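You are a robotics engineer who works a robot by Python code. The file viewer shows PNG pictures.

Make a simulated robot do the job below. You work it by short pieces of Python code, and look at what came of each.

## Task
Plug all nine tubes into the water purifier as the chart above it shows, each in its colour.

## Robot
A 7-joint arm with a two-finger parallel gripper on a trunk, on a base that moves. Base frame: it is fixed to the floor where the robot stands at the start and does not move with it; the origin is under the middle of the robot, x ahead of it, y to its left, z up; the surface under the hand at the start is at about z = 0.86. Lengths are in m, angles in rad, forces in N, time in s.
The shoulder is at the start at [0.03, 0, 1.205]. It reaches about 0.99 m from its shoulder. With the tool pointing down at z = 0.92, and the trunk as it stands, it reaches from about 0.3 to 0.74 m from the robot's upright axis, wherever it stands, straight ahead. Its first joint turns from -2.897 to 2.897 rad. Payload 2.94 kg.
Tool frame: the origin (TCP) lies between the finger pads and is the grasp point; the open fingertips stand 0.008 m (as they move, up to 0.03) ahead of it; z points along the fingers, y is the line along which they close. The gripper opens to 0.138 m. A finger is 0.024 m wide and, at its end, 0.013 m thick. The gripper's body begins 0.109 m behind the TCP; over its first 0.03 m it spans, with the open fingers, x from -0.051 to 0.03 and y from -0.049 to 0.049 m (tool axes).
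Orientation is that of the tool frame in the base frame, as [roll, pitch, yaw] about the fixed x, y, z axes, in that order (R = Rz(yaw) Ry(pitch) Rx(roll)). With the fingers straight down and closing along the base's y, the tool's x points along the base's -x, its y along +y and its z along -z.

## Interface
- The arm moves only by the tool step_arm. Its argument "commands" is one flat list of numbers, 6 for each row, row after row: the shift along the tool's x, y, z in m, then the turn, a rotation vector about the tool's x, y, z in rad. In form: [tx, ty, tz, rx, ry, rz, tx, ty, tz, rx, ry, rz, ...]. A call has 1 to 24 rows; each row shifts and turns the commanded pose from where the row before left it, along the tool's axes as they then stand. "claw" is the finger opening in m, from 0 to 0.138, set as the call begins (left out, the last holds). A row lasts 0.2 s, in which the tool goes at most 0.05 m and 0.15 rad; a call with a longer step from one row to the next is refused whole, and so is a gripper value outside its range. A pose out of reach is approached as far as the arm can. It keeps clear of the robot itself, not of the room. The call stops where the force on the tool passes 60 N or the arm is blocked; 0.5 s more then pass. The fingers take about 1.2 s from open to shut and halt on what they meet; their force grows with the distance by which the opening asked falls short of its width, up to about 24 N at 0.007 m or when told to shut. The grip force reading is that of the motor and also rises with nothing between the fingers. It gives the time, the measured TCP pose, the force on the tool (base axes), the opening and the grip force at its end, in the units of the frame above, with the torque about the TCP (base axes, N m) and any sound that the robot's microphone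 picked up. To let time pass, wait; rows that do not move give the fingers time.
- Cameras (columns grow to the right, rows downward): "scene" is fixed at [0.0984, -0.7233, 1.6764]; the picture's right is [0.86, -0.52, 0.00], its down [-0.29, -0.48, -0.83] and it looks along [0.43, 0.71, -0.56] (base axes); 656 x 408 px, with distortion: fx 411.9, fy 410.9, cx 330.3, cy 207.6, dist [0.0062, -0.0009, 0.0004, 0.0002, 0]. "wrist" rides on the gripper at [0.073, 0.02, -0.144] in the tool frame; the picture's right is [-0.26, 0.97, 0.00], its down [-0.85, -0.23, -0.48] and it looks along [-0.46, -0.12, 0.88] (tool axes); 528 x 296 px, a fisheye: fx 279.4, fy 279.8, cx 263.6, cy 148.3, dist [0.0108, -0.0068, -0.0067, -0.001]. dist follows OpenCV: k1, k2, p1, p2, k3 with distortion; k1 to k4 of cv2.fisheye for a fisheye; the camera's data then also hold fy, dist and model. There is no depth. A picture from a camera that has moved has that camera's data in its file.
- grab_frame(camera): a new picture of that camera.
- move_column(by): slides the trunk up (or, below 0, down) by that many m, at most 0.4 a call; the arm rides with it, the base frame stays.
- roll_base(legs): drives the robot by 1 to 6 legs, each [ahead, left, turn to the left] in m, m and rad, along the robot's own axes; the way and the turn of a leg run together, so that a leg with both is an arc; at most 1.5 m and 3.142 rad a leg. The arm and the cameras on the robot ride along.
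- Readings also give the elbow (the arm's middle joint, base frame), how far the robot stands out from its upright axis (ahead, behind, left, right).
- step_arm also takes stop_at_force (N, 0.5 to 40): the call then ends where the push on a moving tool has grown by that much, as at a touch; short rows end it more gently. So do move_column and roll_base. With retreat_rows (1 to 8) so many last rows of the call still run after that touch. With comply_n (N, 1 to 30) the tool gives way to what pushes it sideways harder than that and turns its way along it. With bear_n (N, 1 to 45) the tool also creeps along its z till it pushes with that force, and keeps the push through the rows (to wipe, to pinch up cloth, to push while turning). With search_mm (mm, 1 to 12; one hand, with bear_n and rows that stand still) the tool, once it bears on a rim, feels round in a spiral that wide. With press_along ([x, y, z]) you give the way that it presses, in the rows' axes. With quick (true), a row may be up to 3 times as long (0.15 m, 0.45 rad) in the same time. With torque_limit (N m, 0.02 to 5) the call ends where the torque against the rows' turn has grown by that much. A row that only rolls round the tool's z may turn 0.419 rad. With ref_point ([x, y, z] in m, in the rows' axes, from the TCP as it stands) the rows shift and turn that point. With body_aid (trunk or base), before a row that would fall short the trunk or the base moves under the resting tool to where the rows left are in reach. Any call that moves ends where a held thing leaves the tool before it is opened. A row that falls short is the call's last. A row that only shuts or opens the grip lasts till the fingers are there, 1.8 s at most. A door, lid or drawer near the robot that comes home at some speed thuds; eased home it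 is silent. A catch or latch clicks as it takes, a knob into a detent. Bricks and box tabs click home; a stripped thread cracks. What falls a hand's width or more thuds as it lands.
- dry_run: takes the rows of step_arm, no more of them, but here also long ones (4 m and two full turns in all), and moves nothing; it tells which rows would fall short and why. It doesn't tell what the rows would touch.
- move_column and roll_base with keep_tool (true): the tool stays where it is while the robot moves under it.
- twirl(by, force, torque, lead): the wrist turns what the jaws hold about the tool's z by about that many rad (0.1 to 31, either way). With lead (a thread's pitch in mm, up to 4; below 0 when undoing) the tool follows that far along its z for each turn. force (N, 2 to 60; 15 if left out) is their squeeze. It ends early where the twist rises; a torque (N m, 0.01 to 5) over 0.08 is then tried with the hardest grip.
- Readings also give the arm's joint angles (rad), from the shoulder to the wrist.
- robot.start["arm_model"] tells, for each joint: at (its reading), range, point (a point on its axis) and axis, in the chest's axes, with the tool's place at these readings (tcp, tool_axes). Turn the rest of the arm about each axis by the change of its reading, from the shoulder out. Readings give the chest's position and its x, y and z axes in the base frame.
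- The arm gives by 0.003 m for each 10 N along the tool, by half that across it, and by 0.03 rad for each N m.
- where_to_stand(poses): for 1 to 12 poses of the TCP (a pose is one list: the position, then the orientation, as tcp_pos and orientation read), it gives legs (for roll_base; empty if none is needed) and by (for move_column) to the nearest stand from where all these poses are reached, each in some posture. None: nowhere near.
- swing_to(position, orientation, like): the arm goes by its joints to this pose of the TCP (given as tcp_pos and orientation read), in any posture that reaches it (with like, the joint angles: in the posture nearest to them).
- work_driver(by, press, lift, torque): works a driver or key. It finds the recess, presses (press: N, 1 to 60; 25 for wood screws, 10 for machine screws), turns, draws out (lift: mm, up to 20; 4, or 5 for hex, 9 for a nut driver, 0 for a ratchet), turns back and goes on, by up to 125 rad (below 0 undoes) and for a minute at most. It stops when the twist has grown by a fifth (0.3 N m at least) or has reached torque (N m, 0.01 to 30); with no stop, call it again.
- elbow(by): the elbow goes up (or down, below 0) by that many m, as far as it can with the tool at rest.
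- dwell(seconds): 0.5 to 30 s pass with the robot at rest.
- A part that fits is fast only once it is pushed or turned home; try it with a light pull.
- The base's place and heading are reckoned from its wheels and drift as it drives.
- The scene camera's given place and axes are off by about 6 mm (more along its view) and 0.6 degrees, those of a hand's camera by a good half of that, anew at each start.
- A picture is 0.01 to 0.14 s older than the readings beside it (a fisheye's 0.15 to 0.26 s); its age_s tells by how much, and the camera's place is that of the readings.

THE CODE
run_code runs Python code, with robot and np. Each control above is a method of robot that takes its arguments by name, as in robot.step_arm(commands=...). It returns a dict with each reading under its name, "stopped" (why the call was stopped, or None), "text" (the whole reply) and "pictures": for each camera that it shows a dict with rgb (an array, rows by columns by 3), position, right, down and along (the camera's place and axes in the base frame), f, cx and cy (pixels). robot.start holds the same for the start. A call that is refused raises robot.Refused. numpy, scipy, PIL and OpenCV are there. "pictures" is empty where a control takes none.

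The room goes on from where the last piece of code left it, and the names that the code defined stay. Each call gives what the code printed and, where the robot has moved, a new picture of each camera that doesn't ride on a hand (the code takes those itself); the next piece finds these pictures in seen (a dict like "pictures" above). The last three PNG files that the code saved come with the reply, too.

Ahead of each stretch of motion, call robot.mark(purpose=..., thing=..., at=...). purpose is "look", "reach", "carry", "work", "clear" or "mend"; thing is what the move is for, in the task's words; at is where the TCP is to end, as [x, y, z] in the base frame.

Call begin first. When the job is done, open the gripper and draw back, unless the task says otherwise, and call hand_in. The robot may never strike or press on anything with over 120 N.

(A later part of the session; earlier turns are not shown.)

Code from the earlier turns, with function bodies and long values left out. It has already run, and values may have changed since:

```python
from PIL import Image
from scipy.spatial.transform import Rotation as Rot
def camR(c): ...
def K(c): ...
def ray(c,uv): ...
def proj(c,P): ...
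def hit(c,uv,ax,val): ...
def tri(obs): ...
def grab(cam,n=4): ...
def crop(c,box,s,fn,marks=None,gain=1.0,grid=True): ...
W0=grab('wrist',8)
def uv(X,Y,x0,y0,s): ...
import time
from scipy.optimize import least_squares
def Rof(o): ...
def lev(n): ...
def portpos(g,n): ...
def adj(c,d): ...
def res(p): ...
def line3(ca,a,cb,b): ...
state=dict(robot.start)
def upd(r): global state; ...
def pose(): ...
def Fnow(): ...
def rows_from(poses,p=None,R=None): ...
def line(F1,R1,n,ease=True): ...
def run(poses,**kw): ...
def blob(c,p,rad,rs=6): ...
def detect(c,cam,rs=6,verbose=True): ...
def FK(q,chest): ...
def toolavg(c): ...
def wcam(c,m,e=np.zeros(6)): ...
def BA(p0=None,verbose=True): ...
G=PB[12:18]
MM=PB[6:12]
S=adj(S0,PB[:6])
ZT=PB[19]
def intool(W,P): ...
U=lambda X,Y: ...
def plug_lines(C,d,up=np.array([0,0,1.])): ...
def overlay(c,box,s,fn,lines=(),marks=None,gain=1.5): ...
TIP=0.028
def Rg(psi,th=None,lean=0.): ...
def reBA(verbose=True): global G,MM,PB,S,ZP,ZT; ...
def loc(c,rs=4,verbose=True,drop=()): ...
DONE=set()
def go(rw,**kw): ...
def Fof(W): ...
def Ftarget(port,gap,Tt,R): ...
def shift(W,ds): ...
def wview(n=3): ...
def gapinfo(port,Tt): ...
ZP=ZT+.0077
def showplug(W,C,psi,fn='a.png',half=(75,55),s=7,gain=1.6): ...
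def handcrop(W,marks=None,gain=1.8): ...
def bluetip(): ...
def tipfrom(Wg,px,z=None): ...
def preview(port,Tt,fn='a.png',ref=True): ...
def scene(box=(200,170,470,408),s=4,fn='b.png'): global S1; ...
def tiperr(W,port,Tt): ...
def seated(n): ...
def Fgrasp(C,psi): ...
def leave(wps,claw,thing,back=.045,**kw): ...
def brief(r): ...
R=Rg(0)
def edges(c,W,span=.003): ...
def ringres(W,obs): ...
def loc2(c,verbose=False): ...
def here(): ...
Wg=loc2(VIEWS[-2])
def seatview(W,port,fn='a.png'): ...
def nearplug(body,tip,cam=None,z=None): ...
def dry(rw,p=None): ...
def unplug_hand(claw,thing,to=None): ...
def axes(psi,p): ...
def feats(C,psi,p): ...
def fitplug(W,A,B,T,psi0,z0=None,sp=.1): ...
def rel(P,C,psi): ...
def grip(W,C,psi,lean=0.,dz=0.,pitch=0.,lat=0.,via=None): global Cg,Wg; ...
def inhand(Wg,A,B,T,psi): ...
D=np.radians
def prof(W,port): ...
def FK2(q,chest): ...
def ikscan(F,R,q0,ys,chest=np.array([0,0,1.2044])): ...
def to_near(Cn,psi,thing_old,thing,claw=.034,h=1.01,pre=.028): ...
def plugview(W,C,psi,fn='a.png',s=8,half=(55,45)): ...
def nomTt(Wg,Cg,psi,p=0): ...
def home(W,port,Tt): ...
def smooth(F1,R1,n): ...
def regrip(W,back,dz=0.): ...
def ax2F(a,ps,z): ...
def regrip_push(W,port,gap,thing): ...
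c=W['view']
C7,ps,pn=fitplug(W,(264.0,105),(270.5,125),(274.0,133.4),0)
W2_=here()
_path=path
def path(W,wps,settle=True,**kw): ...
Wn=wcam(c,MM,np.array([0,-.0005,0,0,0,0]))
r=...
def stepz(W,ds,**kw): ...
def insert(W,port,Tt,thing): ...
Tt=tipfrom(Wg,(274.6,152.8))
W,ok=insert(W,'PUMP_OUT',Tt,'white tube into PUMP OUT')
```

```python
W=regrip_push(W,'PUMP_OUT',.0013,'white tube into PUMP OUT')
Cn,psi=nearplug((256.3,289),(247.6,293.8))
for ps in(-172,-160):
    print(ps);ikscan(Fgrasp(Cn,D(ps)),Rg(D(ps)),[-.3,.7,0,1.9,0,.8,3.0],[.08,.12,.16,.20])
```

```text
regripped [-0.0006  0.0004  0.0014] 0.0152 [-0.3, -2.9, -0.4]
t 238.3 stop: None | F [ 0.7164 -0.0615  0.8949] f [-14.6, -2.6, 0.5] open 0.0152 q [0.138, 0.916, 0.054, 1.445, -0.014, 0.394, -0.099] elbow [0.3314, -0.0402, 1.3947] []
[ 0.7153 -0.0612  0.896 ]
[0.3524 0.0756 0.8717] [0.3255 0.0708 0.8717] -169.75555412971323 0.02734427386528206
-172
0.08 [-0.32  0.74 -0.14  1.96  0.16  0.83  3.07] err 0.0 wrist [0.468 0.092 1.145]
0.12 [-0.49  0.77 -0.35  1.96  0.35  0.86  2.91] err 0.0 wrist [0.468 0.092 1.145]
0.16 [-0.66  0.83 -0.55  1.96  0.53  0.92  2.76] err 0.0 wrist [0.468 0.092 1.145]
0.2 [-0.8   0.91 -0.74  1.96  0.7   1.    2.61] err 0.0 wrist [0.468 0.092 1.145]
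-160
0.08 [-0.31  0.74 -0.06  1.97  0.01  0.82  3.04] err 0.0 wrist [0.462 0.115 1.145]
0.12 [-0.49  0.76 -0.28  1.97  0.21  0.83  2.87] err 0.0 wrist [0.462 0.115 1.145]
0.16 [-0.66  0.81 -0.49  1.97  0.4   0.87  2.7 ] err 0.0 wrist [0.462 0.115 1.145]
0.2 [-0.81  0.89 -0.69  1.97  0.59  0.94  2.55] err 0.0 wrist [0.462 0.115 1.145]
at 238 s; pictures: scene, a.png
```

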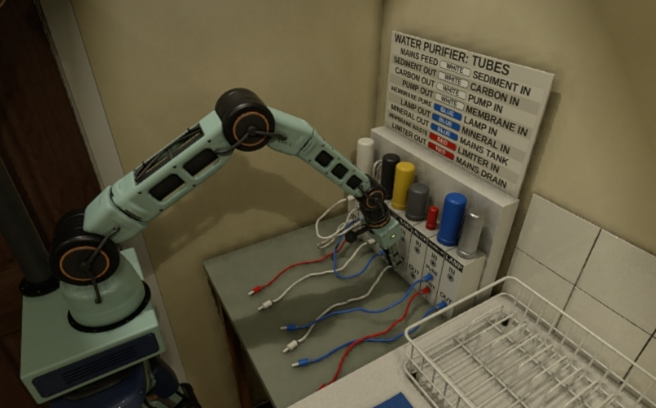

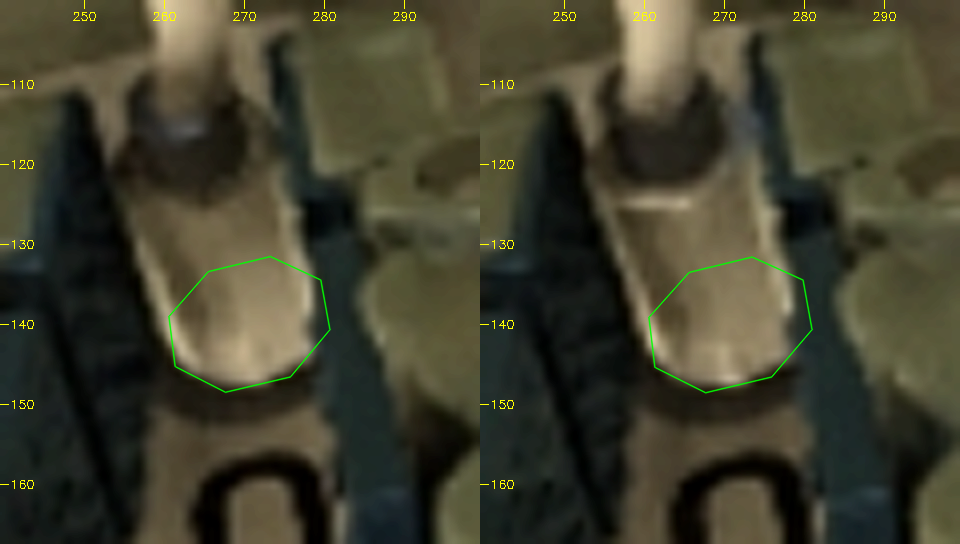

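```python
DONE.add('PUMP_OUT')
psi=D(-168);Rn=Rg(psi);Fg=Fgrasp(Cn,psi)
r=unplug_hand(.034,'white tube',((.655,-.055,.99),Rg(-.12)))
robot.mark(purpose='reach',thing='red tube, loose plug',at=(Fg-TIP*Rn[:,2]).tolist())
rw=_path(None,[((.50,-.0,1.0),Rg(psi*.55)),(Fg-.065*Rn[:,2],Rg(psi+.1)),(Fg-.028*Rn[:,2],Rn)],w=.148);dry(rw)
r=go(rw[:-5])
if r['elbow'][1]<.14:
    r=go(np.vstack([rw[-5:],np.zeros(6)]))
    W=here();print(Fof(W)-Fg);plugview(W,Cn,psi,s=7,half=(50,40))
```

```text
t 240.2 stop: None | F [ 0.6537 -0.0544  0.9905] f [-0.6, -0.5, -0.2] open 0.0341 q [0.068, 0.599, -0.019, 1.737, 0.002, 0.4, 0.03] elbow [0.2624, -0.0148, 1.4846] []
21 every row is in reach
t 243.8 stop: None | F [0.4254 0.0608 0.9726] f [-0.4, -0.3, 0.1] open 0.0341 q [-0.911, 0.794, -0.862, 1.787, 0.379, 1.145, 2.269] elbow [0.2196, 0.1981, 1.4406] []
at 244 s; pictures: scene
```

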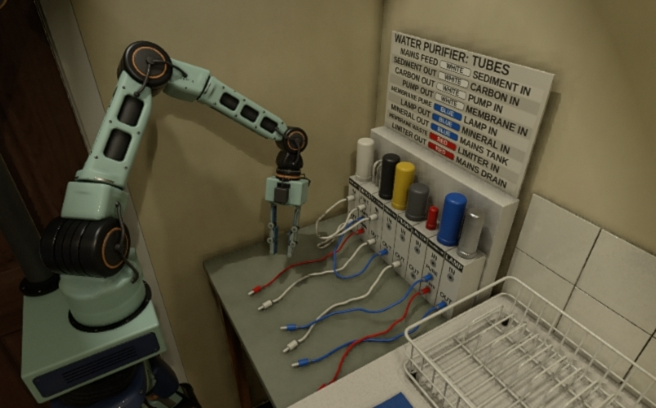

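```python
def ik(F,Rr,q0,ey,chest=None):
    chest=np.array(state['chest position']) if chest is None else chest;p=np.array(F)-TIP*Rr[:,2]
    def f(q):
        a,b,pts=FK2(q,chest);return np.r_[(a-p)*10,Rot.from_matrix(b@Rr.T).as_rotvec(),(pts[3][1]-ey)*10]
    return least_squares(f,np.array(q0,float)).x
Fp=Fg-.04*Rn[:,2];q0=np.array(state['joint angles']);q1=ik(Fp,Rn,q0,.125);print(q1)
for s in np.linspace(0,1,6):
    a,b,pts=FK2(q0+(q1-q0)*s,np.array(state['chest position']));print(a+TIP*b[:,2],pts[3])
r=upd(robot.swing_to(position=(Fp-TIP*Rn[:,2]).tolist(),orientation=Rot.from_matrix(Rn).as_euler('xyz').tolist(),like=q1.tolist()));brief(r)
W=here();print(Fof(W)-Fg);plugview(W,Cn,psi,s=7,half=(50,40))
```

```text
[-0.5504  0.7194 -0.4066  1.9212  0.3115  0.9633  2.8845]
[0.4259 0.0604 0.9718] [0.2175 0.1993 1.4412]
[0.4144 0.0601 0.9538] [0.2285 0.1853 1.4436]
[0.4028 0.062  0.938 ] [0.2382 0.1707 1.4462]
[0.3916 0.066  0.9245] [0.2466 0.1558 1.4489]
[0.3809 0.072  0.9133] [0.2537 0.1405 1.4517]
[0.371  0.0796 0.9043] [0.2595 0.125  1.4547]
t 245.2 stop: None | F [0.3708 0.0779 0.9035] f [0.3, -0.1, -0.3] open 0.0341 q [-0.555, 0.724, -0.408, 1.918, 0.311, 0.963, 2.883] elbow [0.2564, 0.1277, 1.4551] []
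[0.0153 0.0019 0.0359]
predicted A,B,T [[262.2, 104.6], [268.8, 124.3], [272.4, 133.0]]
at 245 s; pictures: scene, a.png
```

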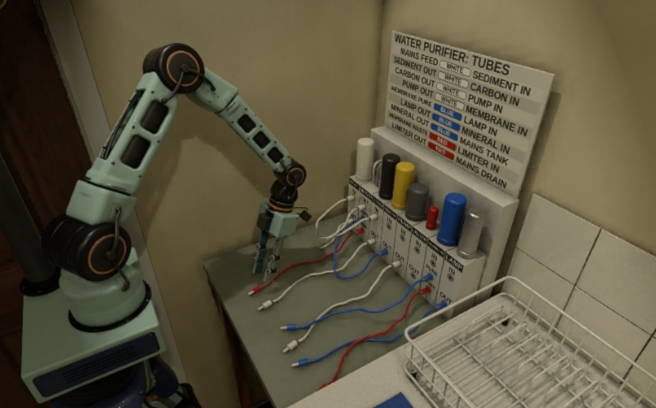

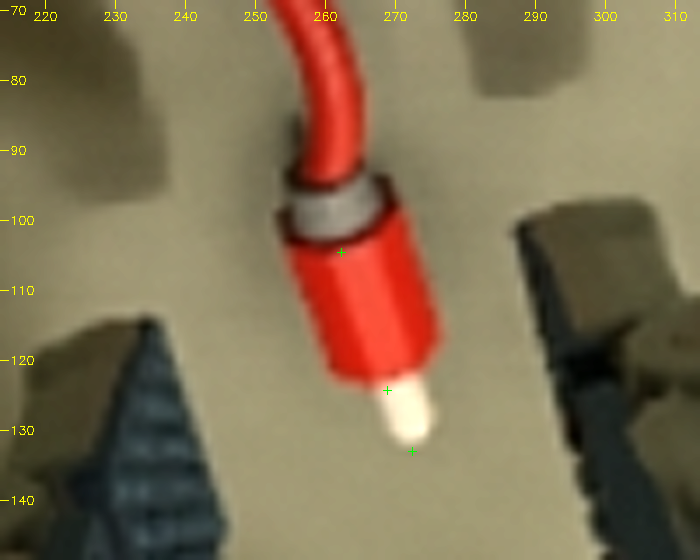

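```python
Cn,psn,pn=fitplug(W,(262.5,103.8),(269.3,123),(272.8,132.3),psi)
ok=grip(W,Cn,psn,pitch=pn,dz=-.001);print(state['elbow'],state['joint angles'])
if ok and state['elbow'][1]<.185:
    Tt=nomTt(Wg,Cg,psn,pn);Ft=Ftarget('LIM_OUT',.009,Tt,R)
    robot.mark(purpose='carry',thing='red tube to LIMITER OUT',at=(Ft-TIP*R[:,2]).tolist())
    rw=path(Wg,[((.362,.066,.915),Rg(psn+.22)),((.415,.0,.97),Rg(D(-116))),((.505,-.075,.985),Rg(D(-72))),((.61,-.115,.965),Rg(D(-24))),(Ft+[-.018,0,.016],R),(Ft,R)],w=.148);print(len(rw))
    r=go(rw);W=preview('LIM_OUT',Tt);scene((250,190,450,370),5)
```

```text
plug [0.3534 0.0753 0.8717] psi -167.7 pitch -0.1 res [ 0.  -0.2 -0.1  0.3  0.  -0.2 -0. ]
down None [0.5, 0.6, 0.5] [-0.0009  0.0012  0.0017]
gripped 0.0147 [0.1, -0.1, -0.2] F-Fg [-0.0006  0.0007  0.0009] (0, 0)
[0.2719, 0.1389, 1.4369] [-0.574, 0.792, -0.426, 1.965, 0.396, 0.873, 2.815]
24
t 253.3 stop: None | F [ 0.6899 -0.1204  0.8985] f [-0.9, -0.2, -0.6] open 0.0147 q [0.433, 0.899, 0.323, 1.524, -0.412, 0.394, 0.08] elbow [0.3064, -0.1193, 1.4024] []
tip-port [-0.009   0.0004  0.0004] 1 ports; tool dev [-0.0062  0.0006 -0.0053]
at 253 s; pictures: scene, a.png, b.png
```

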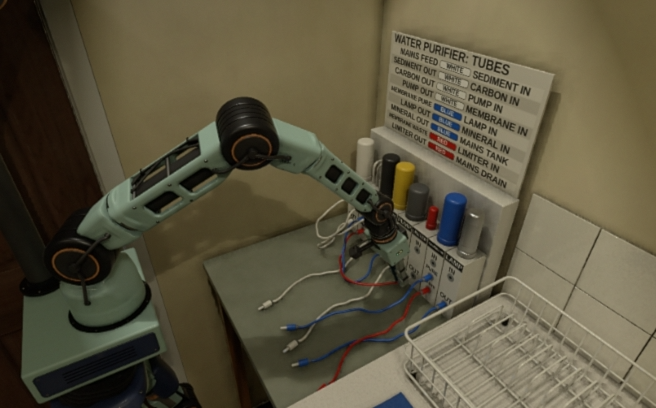

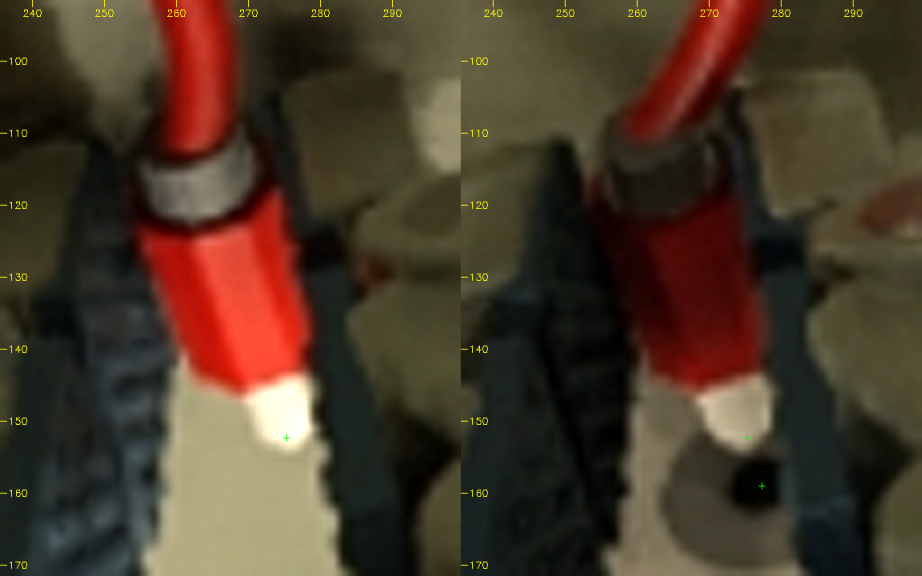

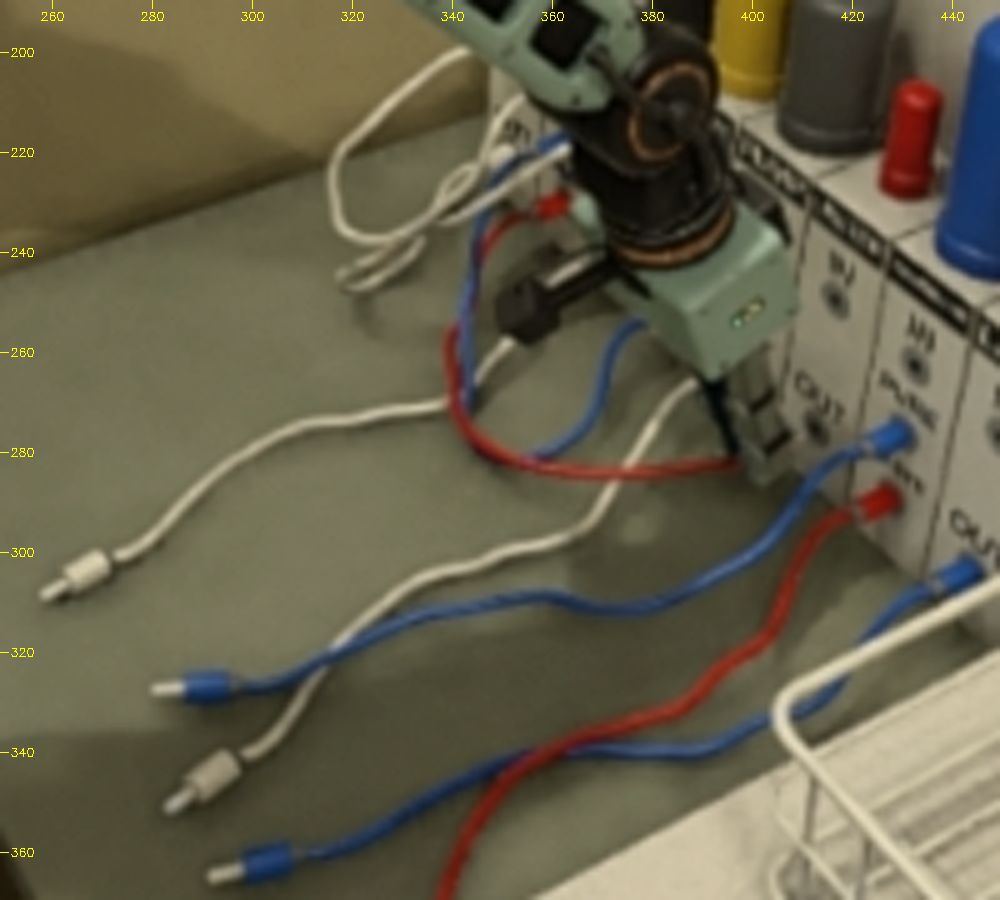

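```python
Tt[1]=-.0006
W,ok=insert(W,'LIM_OUT',Tt,'red tube into LIMITER OUT');seatview(W,'LIM_OUT');print(ok);scene((270,330,390,408),8)
```

```text
start [-0.009  -0.0002  0.0002]
entered [ 0.0056 -0.0006  0.0007] [-3.2, 0.6, 0.4] None []
pushed [ 0.0158 -0.0013 -0.0008] F [ 0.7145 -0.1218  0.8978] [-21.3, -0.7, 4.1] None ['heard: snap']
True
at 256 s; pictures: scene, a.png, b.png
```

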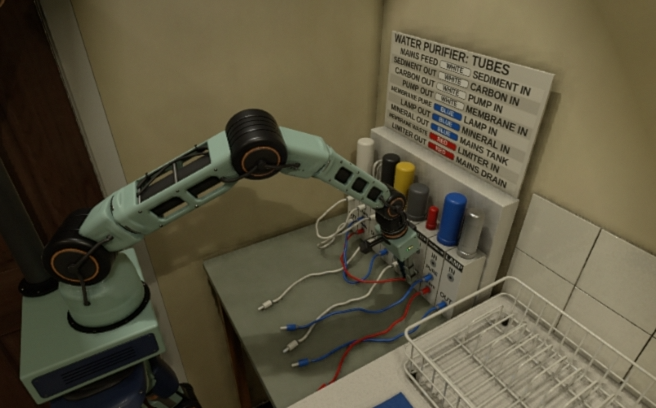

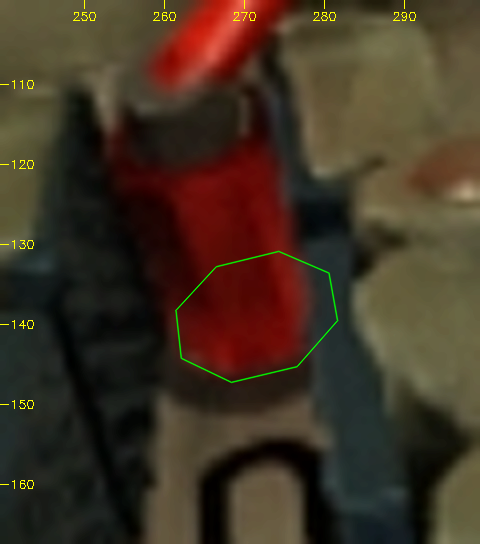

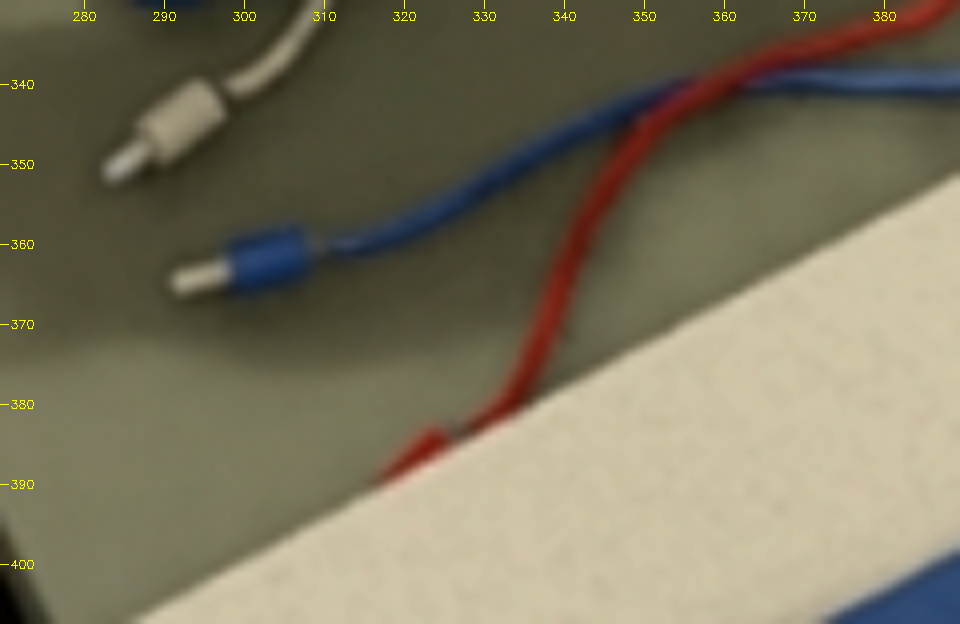

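```python
DONE.add('LIM_OUT')
Wa=wcam(W0,MM,W0['e'])
print('counter top edge',line3(S,[(290,404.8),(388,352)],Wa,[(82,14),(110,95),(140,155),(175,218)]))
print('cloth',tri([(S,(400,392)),(Wa,(88.5,130.5))]))
print('plug',hit(S,[(321.5,388),(326.3,384.3),(333,380),(337.5,371),(340.5,361),(346,350)],2,ZP))
print('T8',nearplug((303,362),(290.8,365)))
q=proj(Wa,[(.37,-.29,ZT)]);crop(Wa,(70,0,170,110),8,'a.png',marks=proj(Wa,[(x,y,ZT) for x in(.32,.37,.42) for y in(-.27,-.29,-.31)]),gain=1.3);
```

```text
counter top edge [[ 0.2618 -0.2891  0.9103]
 [ 0.427  -0.2919  0.9145]
 [ 0.5628 -0.2903  0.9111]
 [ 0.7371 -0.2902  0.9101]]
cloth (array([ 0.476 , -0.3798,  0.9151]), [array([ 0.5, -0.2]), array([-0.1, -0.5])])
plug [[ 0.3583 -0.2681  0.8717]
 [ 0.3714 -0.2659  0.8717]
 [ 0.3891 -0.2645  0.8717]
 [ 0.409  -0.2508  0.8717]
 [ 0.4284 -0.2326  0.8717]
 [ 0.4551 -0.2141  0.8717]]
[ 0.3543 -0.1917  0.8717] [ 0.3273 -0.1846  0.8717] 165.3431490558486 0.027964321760630045
T8 (array([ 0.3543, -0.1917,  0.8717]), np.float64(2.885782346640312))
at 256 s; pictures: a.png
```

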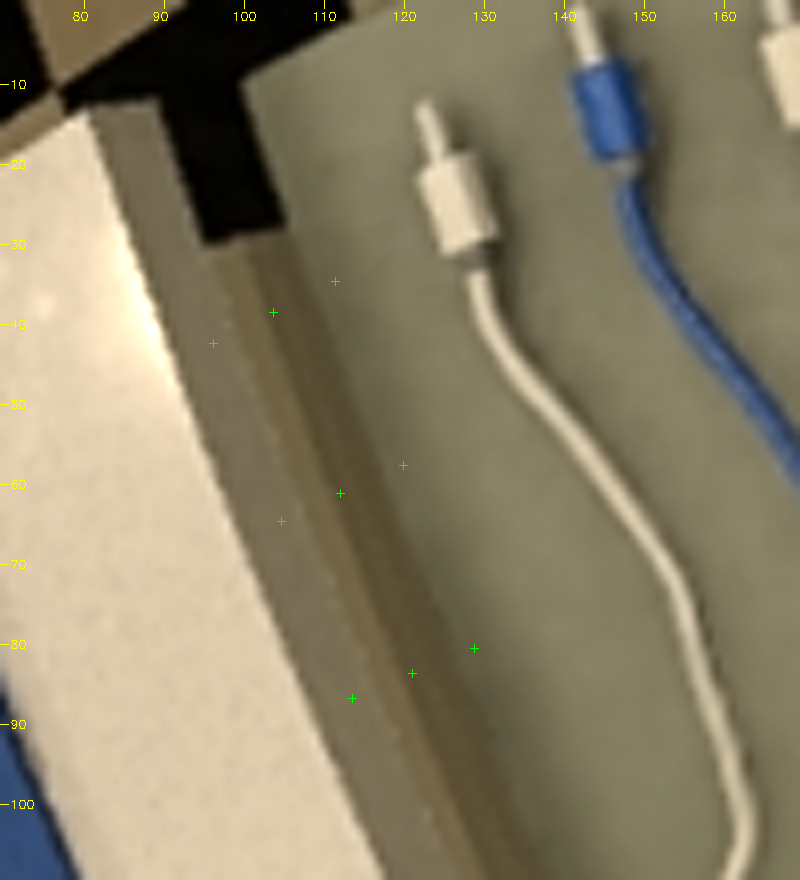

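```python
psi=D(-168);Rn=Rg(psi);Fq=np.array([.412,-.246,.8662])
r=unplug_hand(.032,'red tube',((.655,-.125,.995),Rg(-.12)))
robot.mark(purpose='reach',thing='red tube, loose end',at=(Fq-TIP*Rn[:,2]).tolist())
rw=path(None,[((.53,-.19,1.02),Rg(psi*.55)),(Fq-.09*Rn[:,2],Rg(psi+.1)),(Fq-.056*Rn[:,2],Rn)],w=.148);dry(rw)
r=go(rw);W=here();print(Fof(W)-Fq)
crop(W,(160,20,440,220),4,'a.png',marks=proj(W,[Fq,(.3583,-.2681,ZP)]+[(x,-.291,.912) for x in(.3,.35,.4,.45)]+[(x,-.279,ZT) for x in(.3,.35,.4,.45)]),gain=1.3);
```

```text
t 257.9 stop: None | F [ 0.6531 -0.1239  0.9935] f [-0.1, 0.5, 0.0] open 0.0315 q [0.485, 0.635, 0.358, 1.712, -0.377, 0.429, 0.187] elbow [0.2499, -0.103, 1.4751] []
22 every row is in reach
t 262.6 stop: None | F [ 0.4301 -0.242   0.9179] f [0.2, -0.3, -0.9] open 0.0315 q [0.086, 0.888, -0.48, 1.545, 0.154, 1.094, 2.379] elbow [0.3253, -0.0414, 1.4098] []
[0.0185 0.0042 0.0509]
at 263 s; pictures: scene, a.png
```

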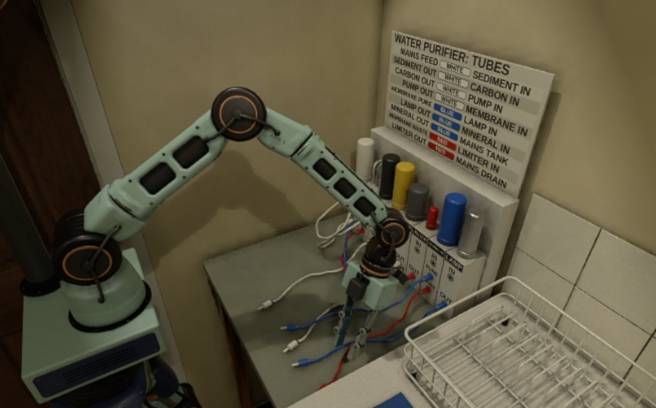

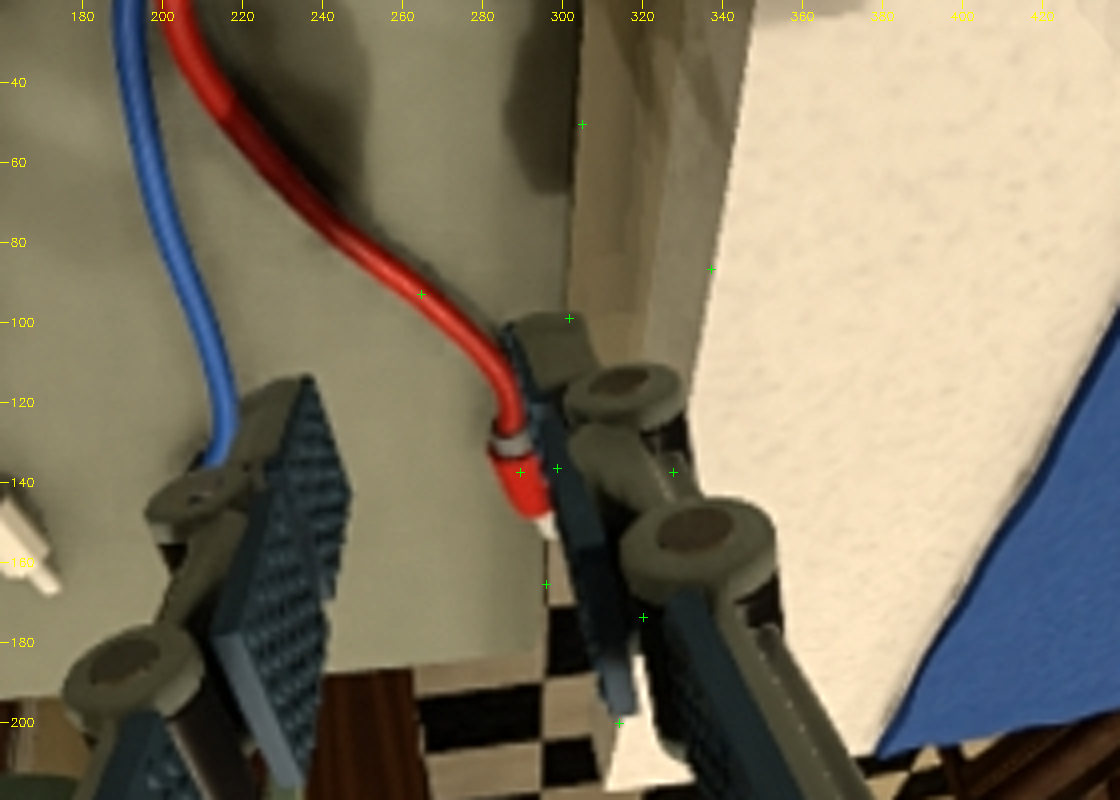

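```python
r=upd(robot.step_arm(commands=path(W,[(Fq,Rn)],v=.015).ravel().tolist(),stop_at_force=5));brief(r)
if not r['stopped'] or Fnow()[2]<Fq[2]+.002:
    robot.mark(purpose='work',thing='red tube, away from the counter',at=(Fq+[-.01,.018,0]-TIP*Rn[:,2]).tolist())
    r=go(np.vstack([np.zeros(6),path(None,[(Fq+[-.010,.018,.0005],Rg(D(-172)))],v=.01)]),claw=.008)
    Wb=here();a=crop(Wb,(180,50,380,200),3,None,gain=1.3)
    r=upd(robot.step_arm(commands=[0]*12,claw=.030));W=here()
    Image.fromarray(np.hstack([a,crop(W,(180,50,380,200),3,None,gain=1.3)])).save('a.png')
```

```text
t 265.5 stop: None | F [ 0.4123 -0.2464  0.8675] f [-0.2, -0.1, 0.6] open 0.0315 q [0.094, 0.955, -0.469, 1.602, 0.176, 0.965, 2.372] elbow [0.3398, -0.0457, 1.3908] []
t 267.0 stop: None | F [ 0.4019 -0.2273  0.8661] f [0.2, 0.3, 0.0] open 0.008 q [0.077, 0.935, -0.469, 1.651, 0.209, 0.962, 2.416] elbow [0.3348, -0.0363, 1.394] []
at 268 s; pictures: scene, a.png
```

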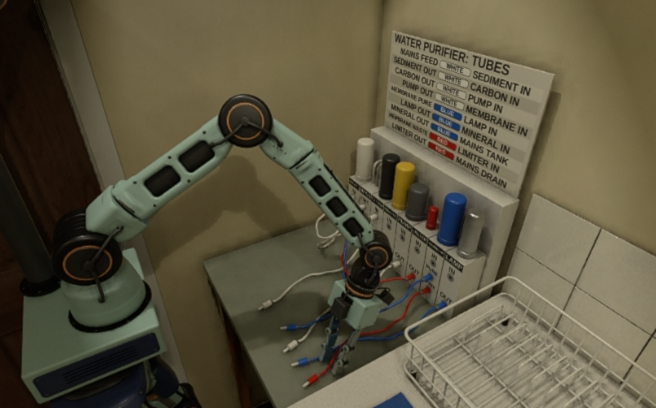

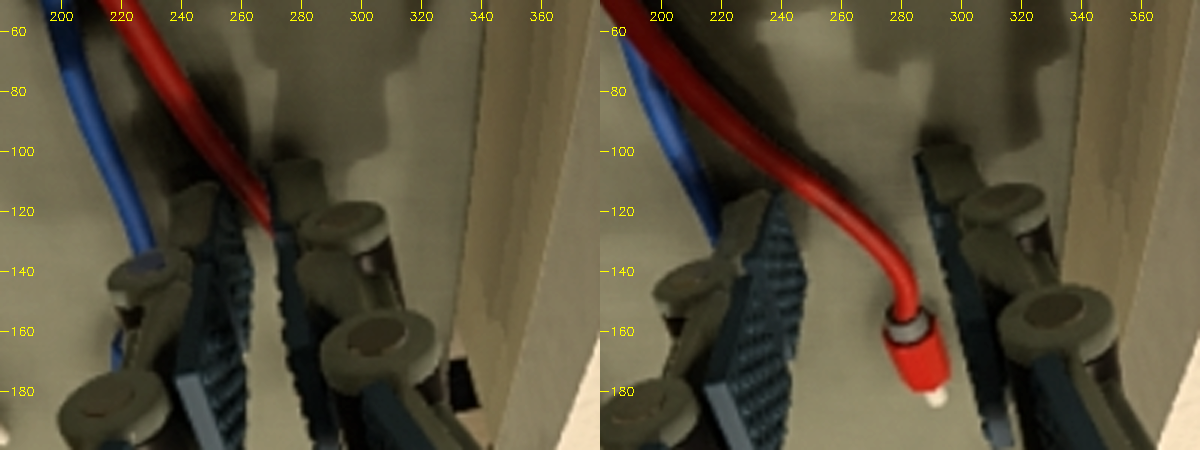

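```python
Cn,psn,pn=fitplug(W,(283.8,164),(289.3,179),(292.5,185.3),psi)
crop(W,(260,140,315,195),11,'a.png',marks=proj(W,feats(Cn,psn,pn)),gain=1.3);
```

```text
plug [ 0.3553 -0.2396  0.8719] psi -170.5 pitch 0.9 res [-0.1 -0.2  0.2  0.5 -0.1 -0.3  0.1]
at 268 s; pictures: a.png
```

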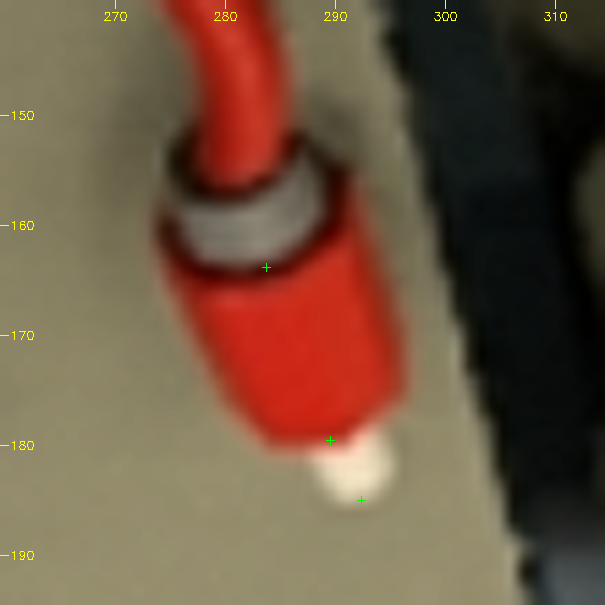

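```python
robot.mark(purpose='reach',thing='red tube, loose plug',at=(Fgrasp(Cn,psn)-TIP*Rg(psn)[:,2]).tolist())
ok=grip(W,Cn,psn,dz=-.001,via=(-.02,0,.004))
if ok:
    Tt=nomTt(Wg,Cg,psn);Ft=Ftarget('LIM_IN',.009,Tt,R)
    robot.mark(purpose='carry',thing='red tube to LIMITER IN',at=(Ft-TIP*R[:,2]).tolist())
    rw=path(Wg,[((.367,-.238,.92),Rg(psn+.2)),((.42,-.235,1.02),Rg(D(-116))),((.51,-.20,1.065),Rg(D(-72))),((.61,-.15,1.045),Rg(D(-26))),(Ft+[-.02,0,.008],R),(Ft,R)],w=.148);print(len(rw))
    r=go(rw);W=preview('LIM_IN',Tt);scene((270,220,470,390),5)
```

```text
down None [-0.3, -0.4, 0.1] [ 0.0009 -0.      0.0007]
gripped 0.015 [-0.3, -0.4, -0.1] F-Fg [0.0016 0.0002 0.0006] (0, 0)
24
t 276.3 stop: None | F [ 0.6862 -0.1219  0.9866] f [-0.2, -0.4, 0.4] open 0.015 q [0.415, 0.733, 0.29, 1.524, -0.213, 0.536, -0.066] elbow [0.2778, -0.0979, 1.452] []
tip-port [-0.0093 -0.0007 -0.001 ] 3 ports; tool dev [-0.0022  0.0022 -0.0073]
at 280 s; pictures: scene, a.png, b.png
```

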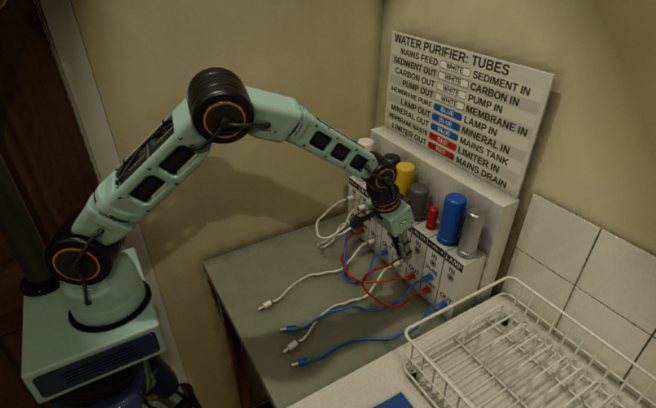

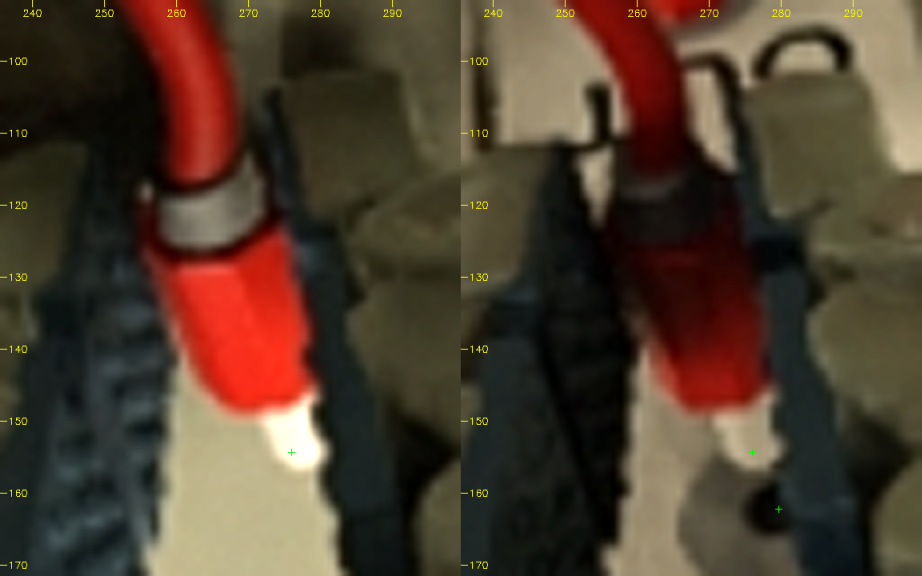

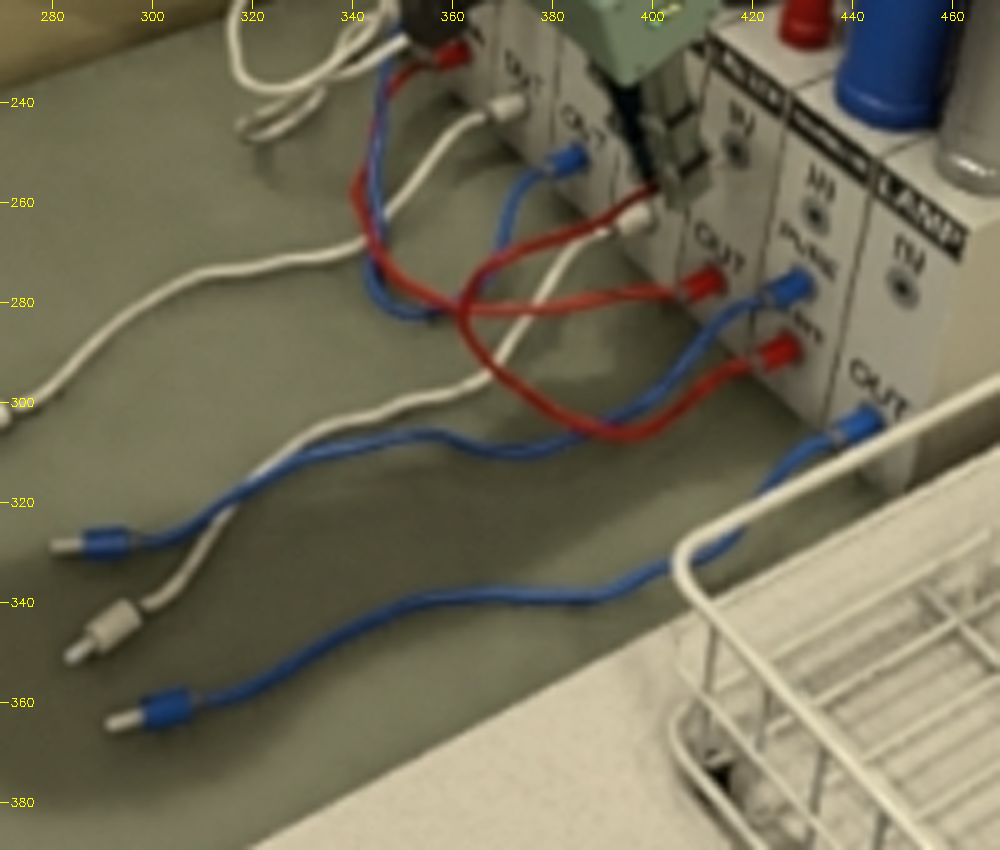

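```python
W,ok=insert(W,'LIM_IN',Tt,'red tube into LIMITER IN');seatview(W,'LIM_IN');print(ok);crop(W,(0,0,528,296),2,'b.png',gain=1.4);
```

```text
start [-0.0093 -0.0007 -0.0012]
centred [-0.0057 -0.      0.0002]
entered [ 0.0069 -0.0004  0.0005] [-2.9, -0.7, 0.1] None []
pushed [ 0.0138 -0.0005 -0.    ] F [ 0.7105 -0.1216  0.9883] [-21.0, 0.4, 5.3] None ['heard: snap']
False
at 286 s; pictures: scene, a.png, b.png
```

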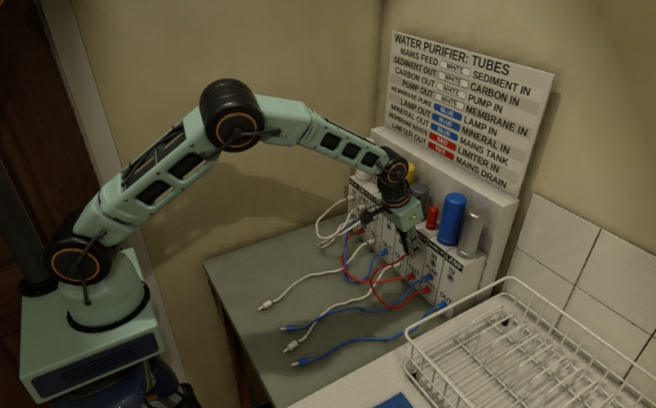

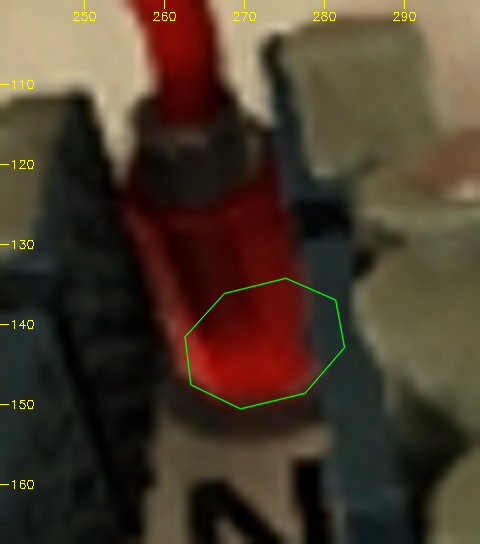

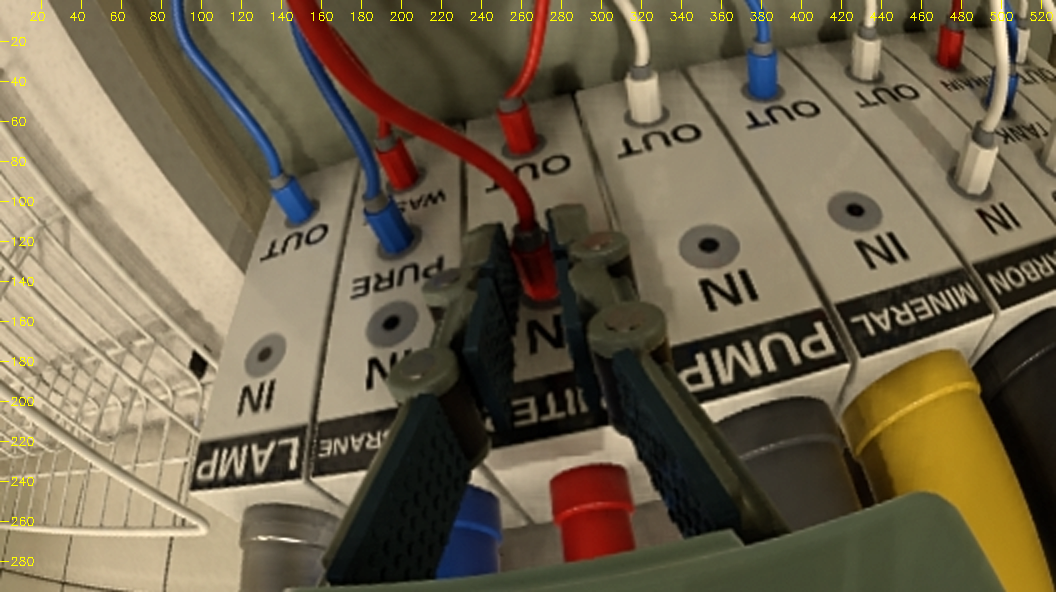

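```python
DONE.add('LIM_IN')
Cn,psi=nearplug((303,362),(290.8,365));Rn=Rg(psi);Fg=Fgrasp(Cn,psi)
r=unplug_hand(.034,'red tube',((.655,-.125,1.055),Rg(.12)))
robot.mark(purpose='reach',thing='blue tube, loose plug',at=(Fg-TIP*Rn[:,2]).tolist())
rw=path(None,[((.50,-.15,1.04),Rg(psi*.55)),(Fg-.07*Rn[:,2],Rg(psi-.1)),(Fg-.028*Rn[:,2],Rn)],w=.148);dry(rw)
r=go(rw);W=here();print(Fof(W)-Fg);plugview(W,Cn,psi,s=7,half=(50,40))
```

```text
[ 0.3543 -0.1917  0.8717] [ 0.3273 -0.1846  0.8717] 165.3431490558486 0.027964321760630045
t 288.3 stop: None | F [ 0.6551 -0.1261  1.0525] f [1.3, 0.2, 0.0] open 0.0341 q [0.578, 0.579, 0.424, 1.621, -0.131, 0.6, -0.288] elbow [0.2259, -0.1119, 1.489] []
22 every row is in reach
t 292.9 stop: None | F [ 0.3673 -0.1949  0.8945] f [-0.7, -0.5, 0.3] open 0.0341 q [1.129, 1.038, 0.932, 1.775, -0.846, 1.264, -2.695] elbow [0.1971, -0.278, 1.3687] []
[ 0.0103 -0.0027  0.0269]
predicted A,B,T [[263.7, 107.6], [270.6, 127.8], [274.3, 136.6]]
at 293 s; pictures: scene, a.png
```

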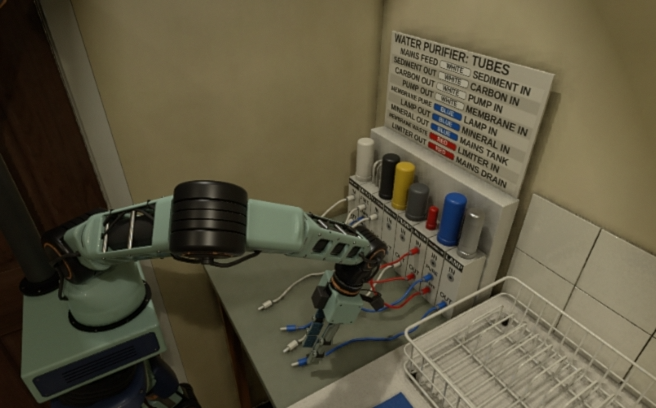

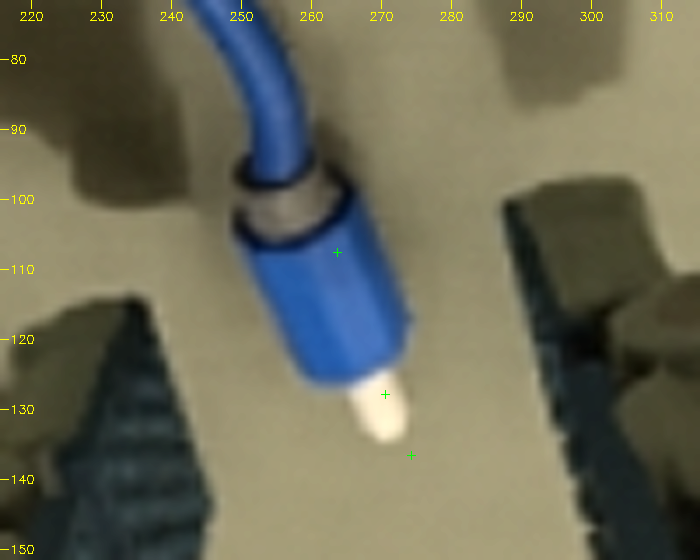

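```python
Cn,psn,pn=fitplug(W,(258.3,106.6),(266.5,125.8),(271.2,134.7),psi)
ok=grip(W,Cn,psn,pitch=pn,dz=-.001)
if ok:
    Tt=nomTt(Wg,Cg,psn,pn);Ft=Ftarget('MIN_IN',.009,Tt,R)
    robot.mark(purpose='carry',thing='blue tube to MINERAL IN',at=(Ft-TIP*R[:,2]).tolist())
    rw=path(Wg,[((.37,-.187,.92),Rg(psn-.2)),((.435,-.135,1.01),Rg(D(116))),((.53,-.07,1.05),Rg(D(72))),((.62,-.022,1.035),Rg(D(26))),(Ft+[-.02,-.002,.008],R),(Ft,R)],w=.148);print(len(rw))
    r=go(rw);W=preview('MIN_IN',Tt);scene((270,200,470,370),5)
```

```text
plug [ 0.358  -0.1895  0.872 ] psi 167.4 pitch -1.4 res [-0.  -0.2  0.1  0.4 -0.  -0.2 -0.1]
down None [1.3, -0.6, 0.3] [-0.0006  0.0001  0.0001]
gripped 0.0148 [-0.1, -0.3, 0.2] F-Fg [-0.0006 -0.0009 -0.0009] (0, 0)
24
t 300.7 stop: None | F [0.6895 0.0019 0.9856] f [-0.6, -0.2, 0.3] open 0.0152 q [0.131, 0.7, 0.19, 1.569, -0.251, 0.511, 0.19] elbow [0.2865, -0.0277, 1.4587] []
tip-port [-0.0094  0.0019 -0.0003] 2 ports; tool dev [-0.0028  0.004  -0.0036]
at 301 s; pictures: scene, a.png, b.png
```

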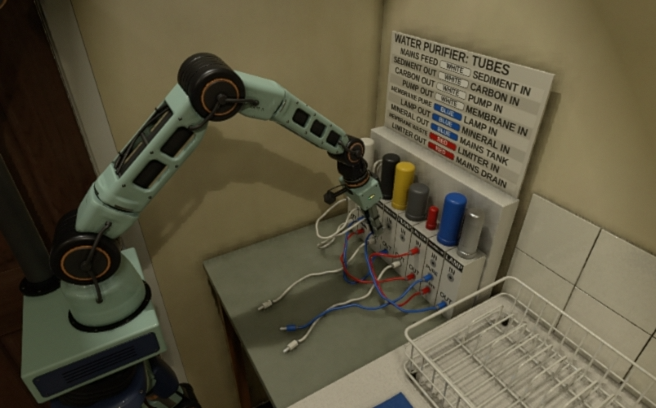

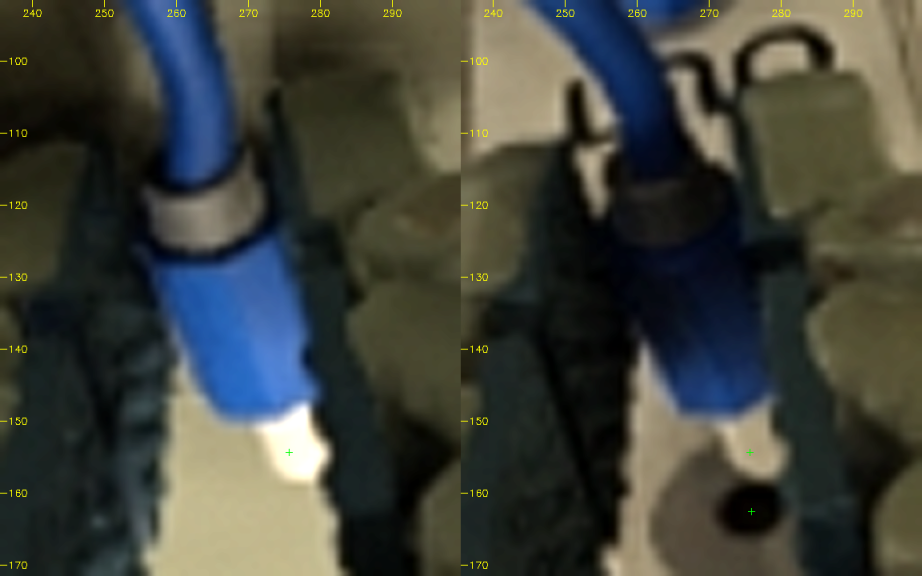

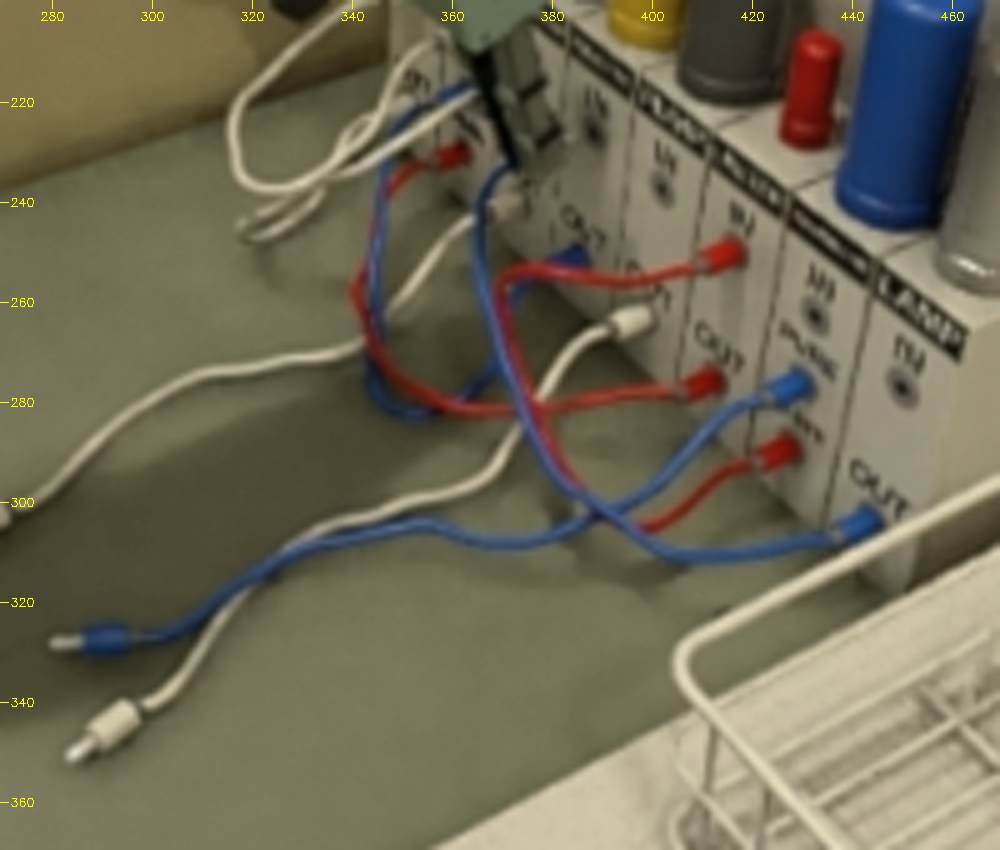

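```python
Tt,pit=inhand(Wg,(265,127.8),(271.7,149.7),(277,158.3),psn);Tt[1]=.0003
W,ok=insert(W,'MIN_IN',Tt,'blue tube into MINERAL IN');seatview(W,'MIN_IN');print(ok);crop(W,(0,0,528,296),2,'b.png',gain=1.4);scene((270,200,470,370),5,'c.png')
```

```text
plug [ 0.3554 -0.19    0.8718] psi 167.6 pitch -0.6 res [-0.3  0.   0.8 -0.1 -0.5  0.1 -0. ]
Tt [-0.0332 -0.0001  0.034 ] pitch in hand (up +) 0.9
start [-0.0073  0.0022 -0.0002]
centred [-0.0029  0.0003  0.0006]
entered [ 0.0042 -0.0005  0.0008] [-3.0, -0.2, -0.4] None []
pushed [ 0.0167 -0.      0.0008] F [ 0.7133 -0.0015  0.9873] [-19.2, -0.9, 5.4] None ['heard: snap']
True
at 305 s; pictures: scene, a.png, b.png, c.png
```

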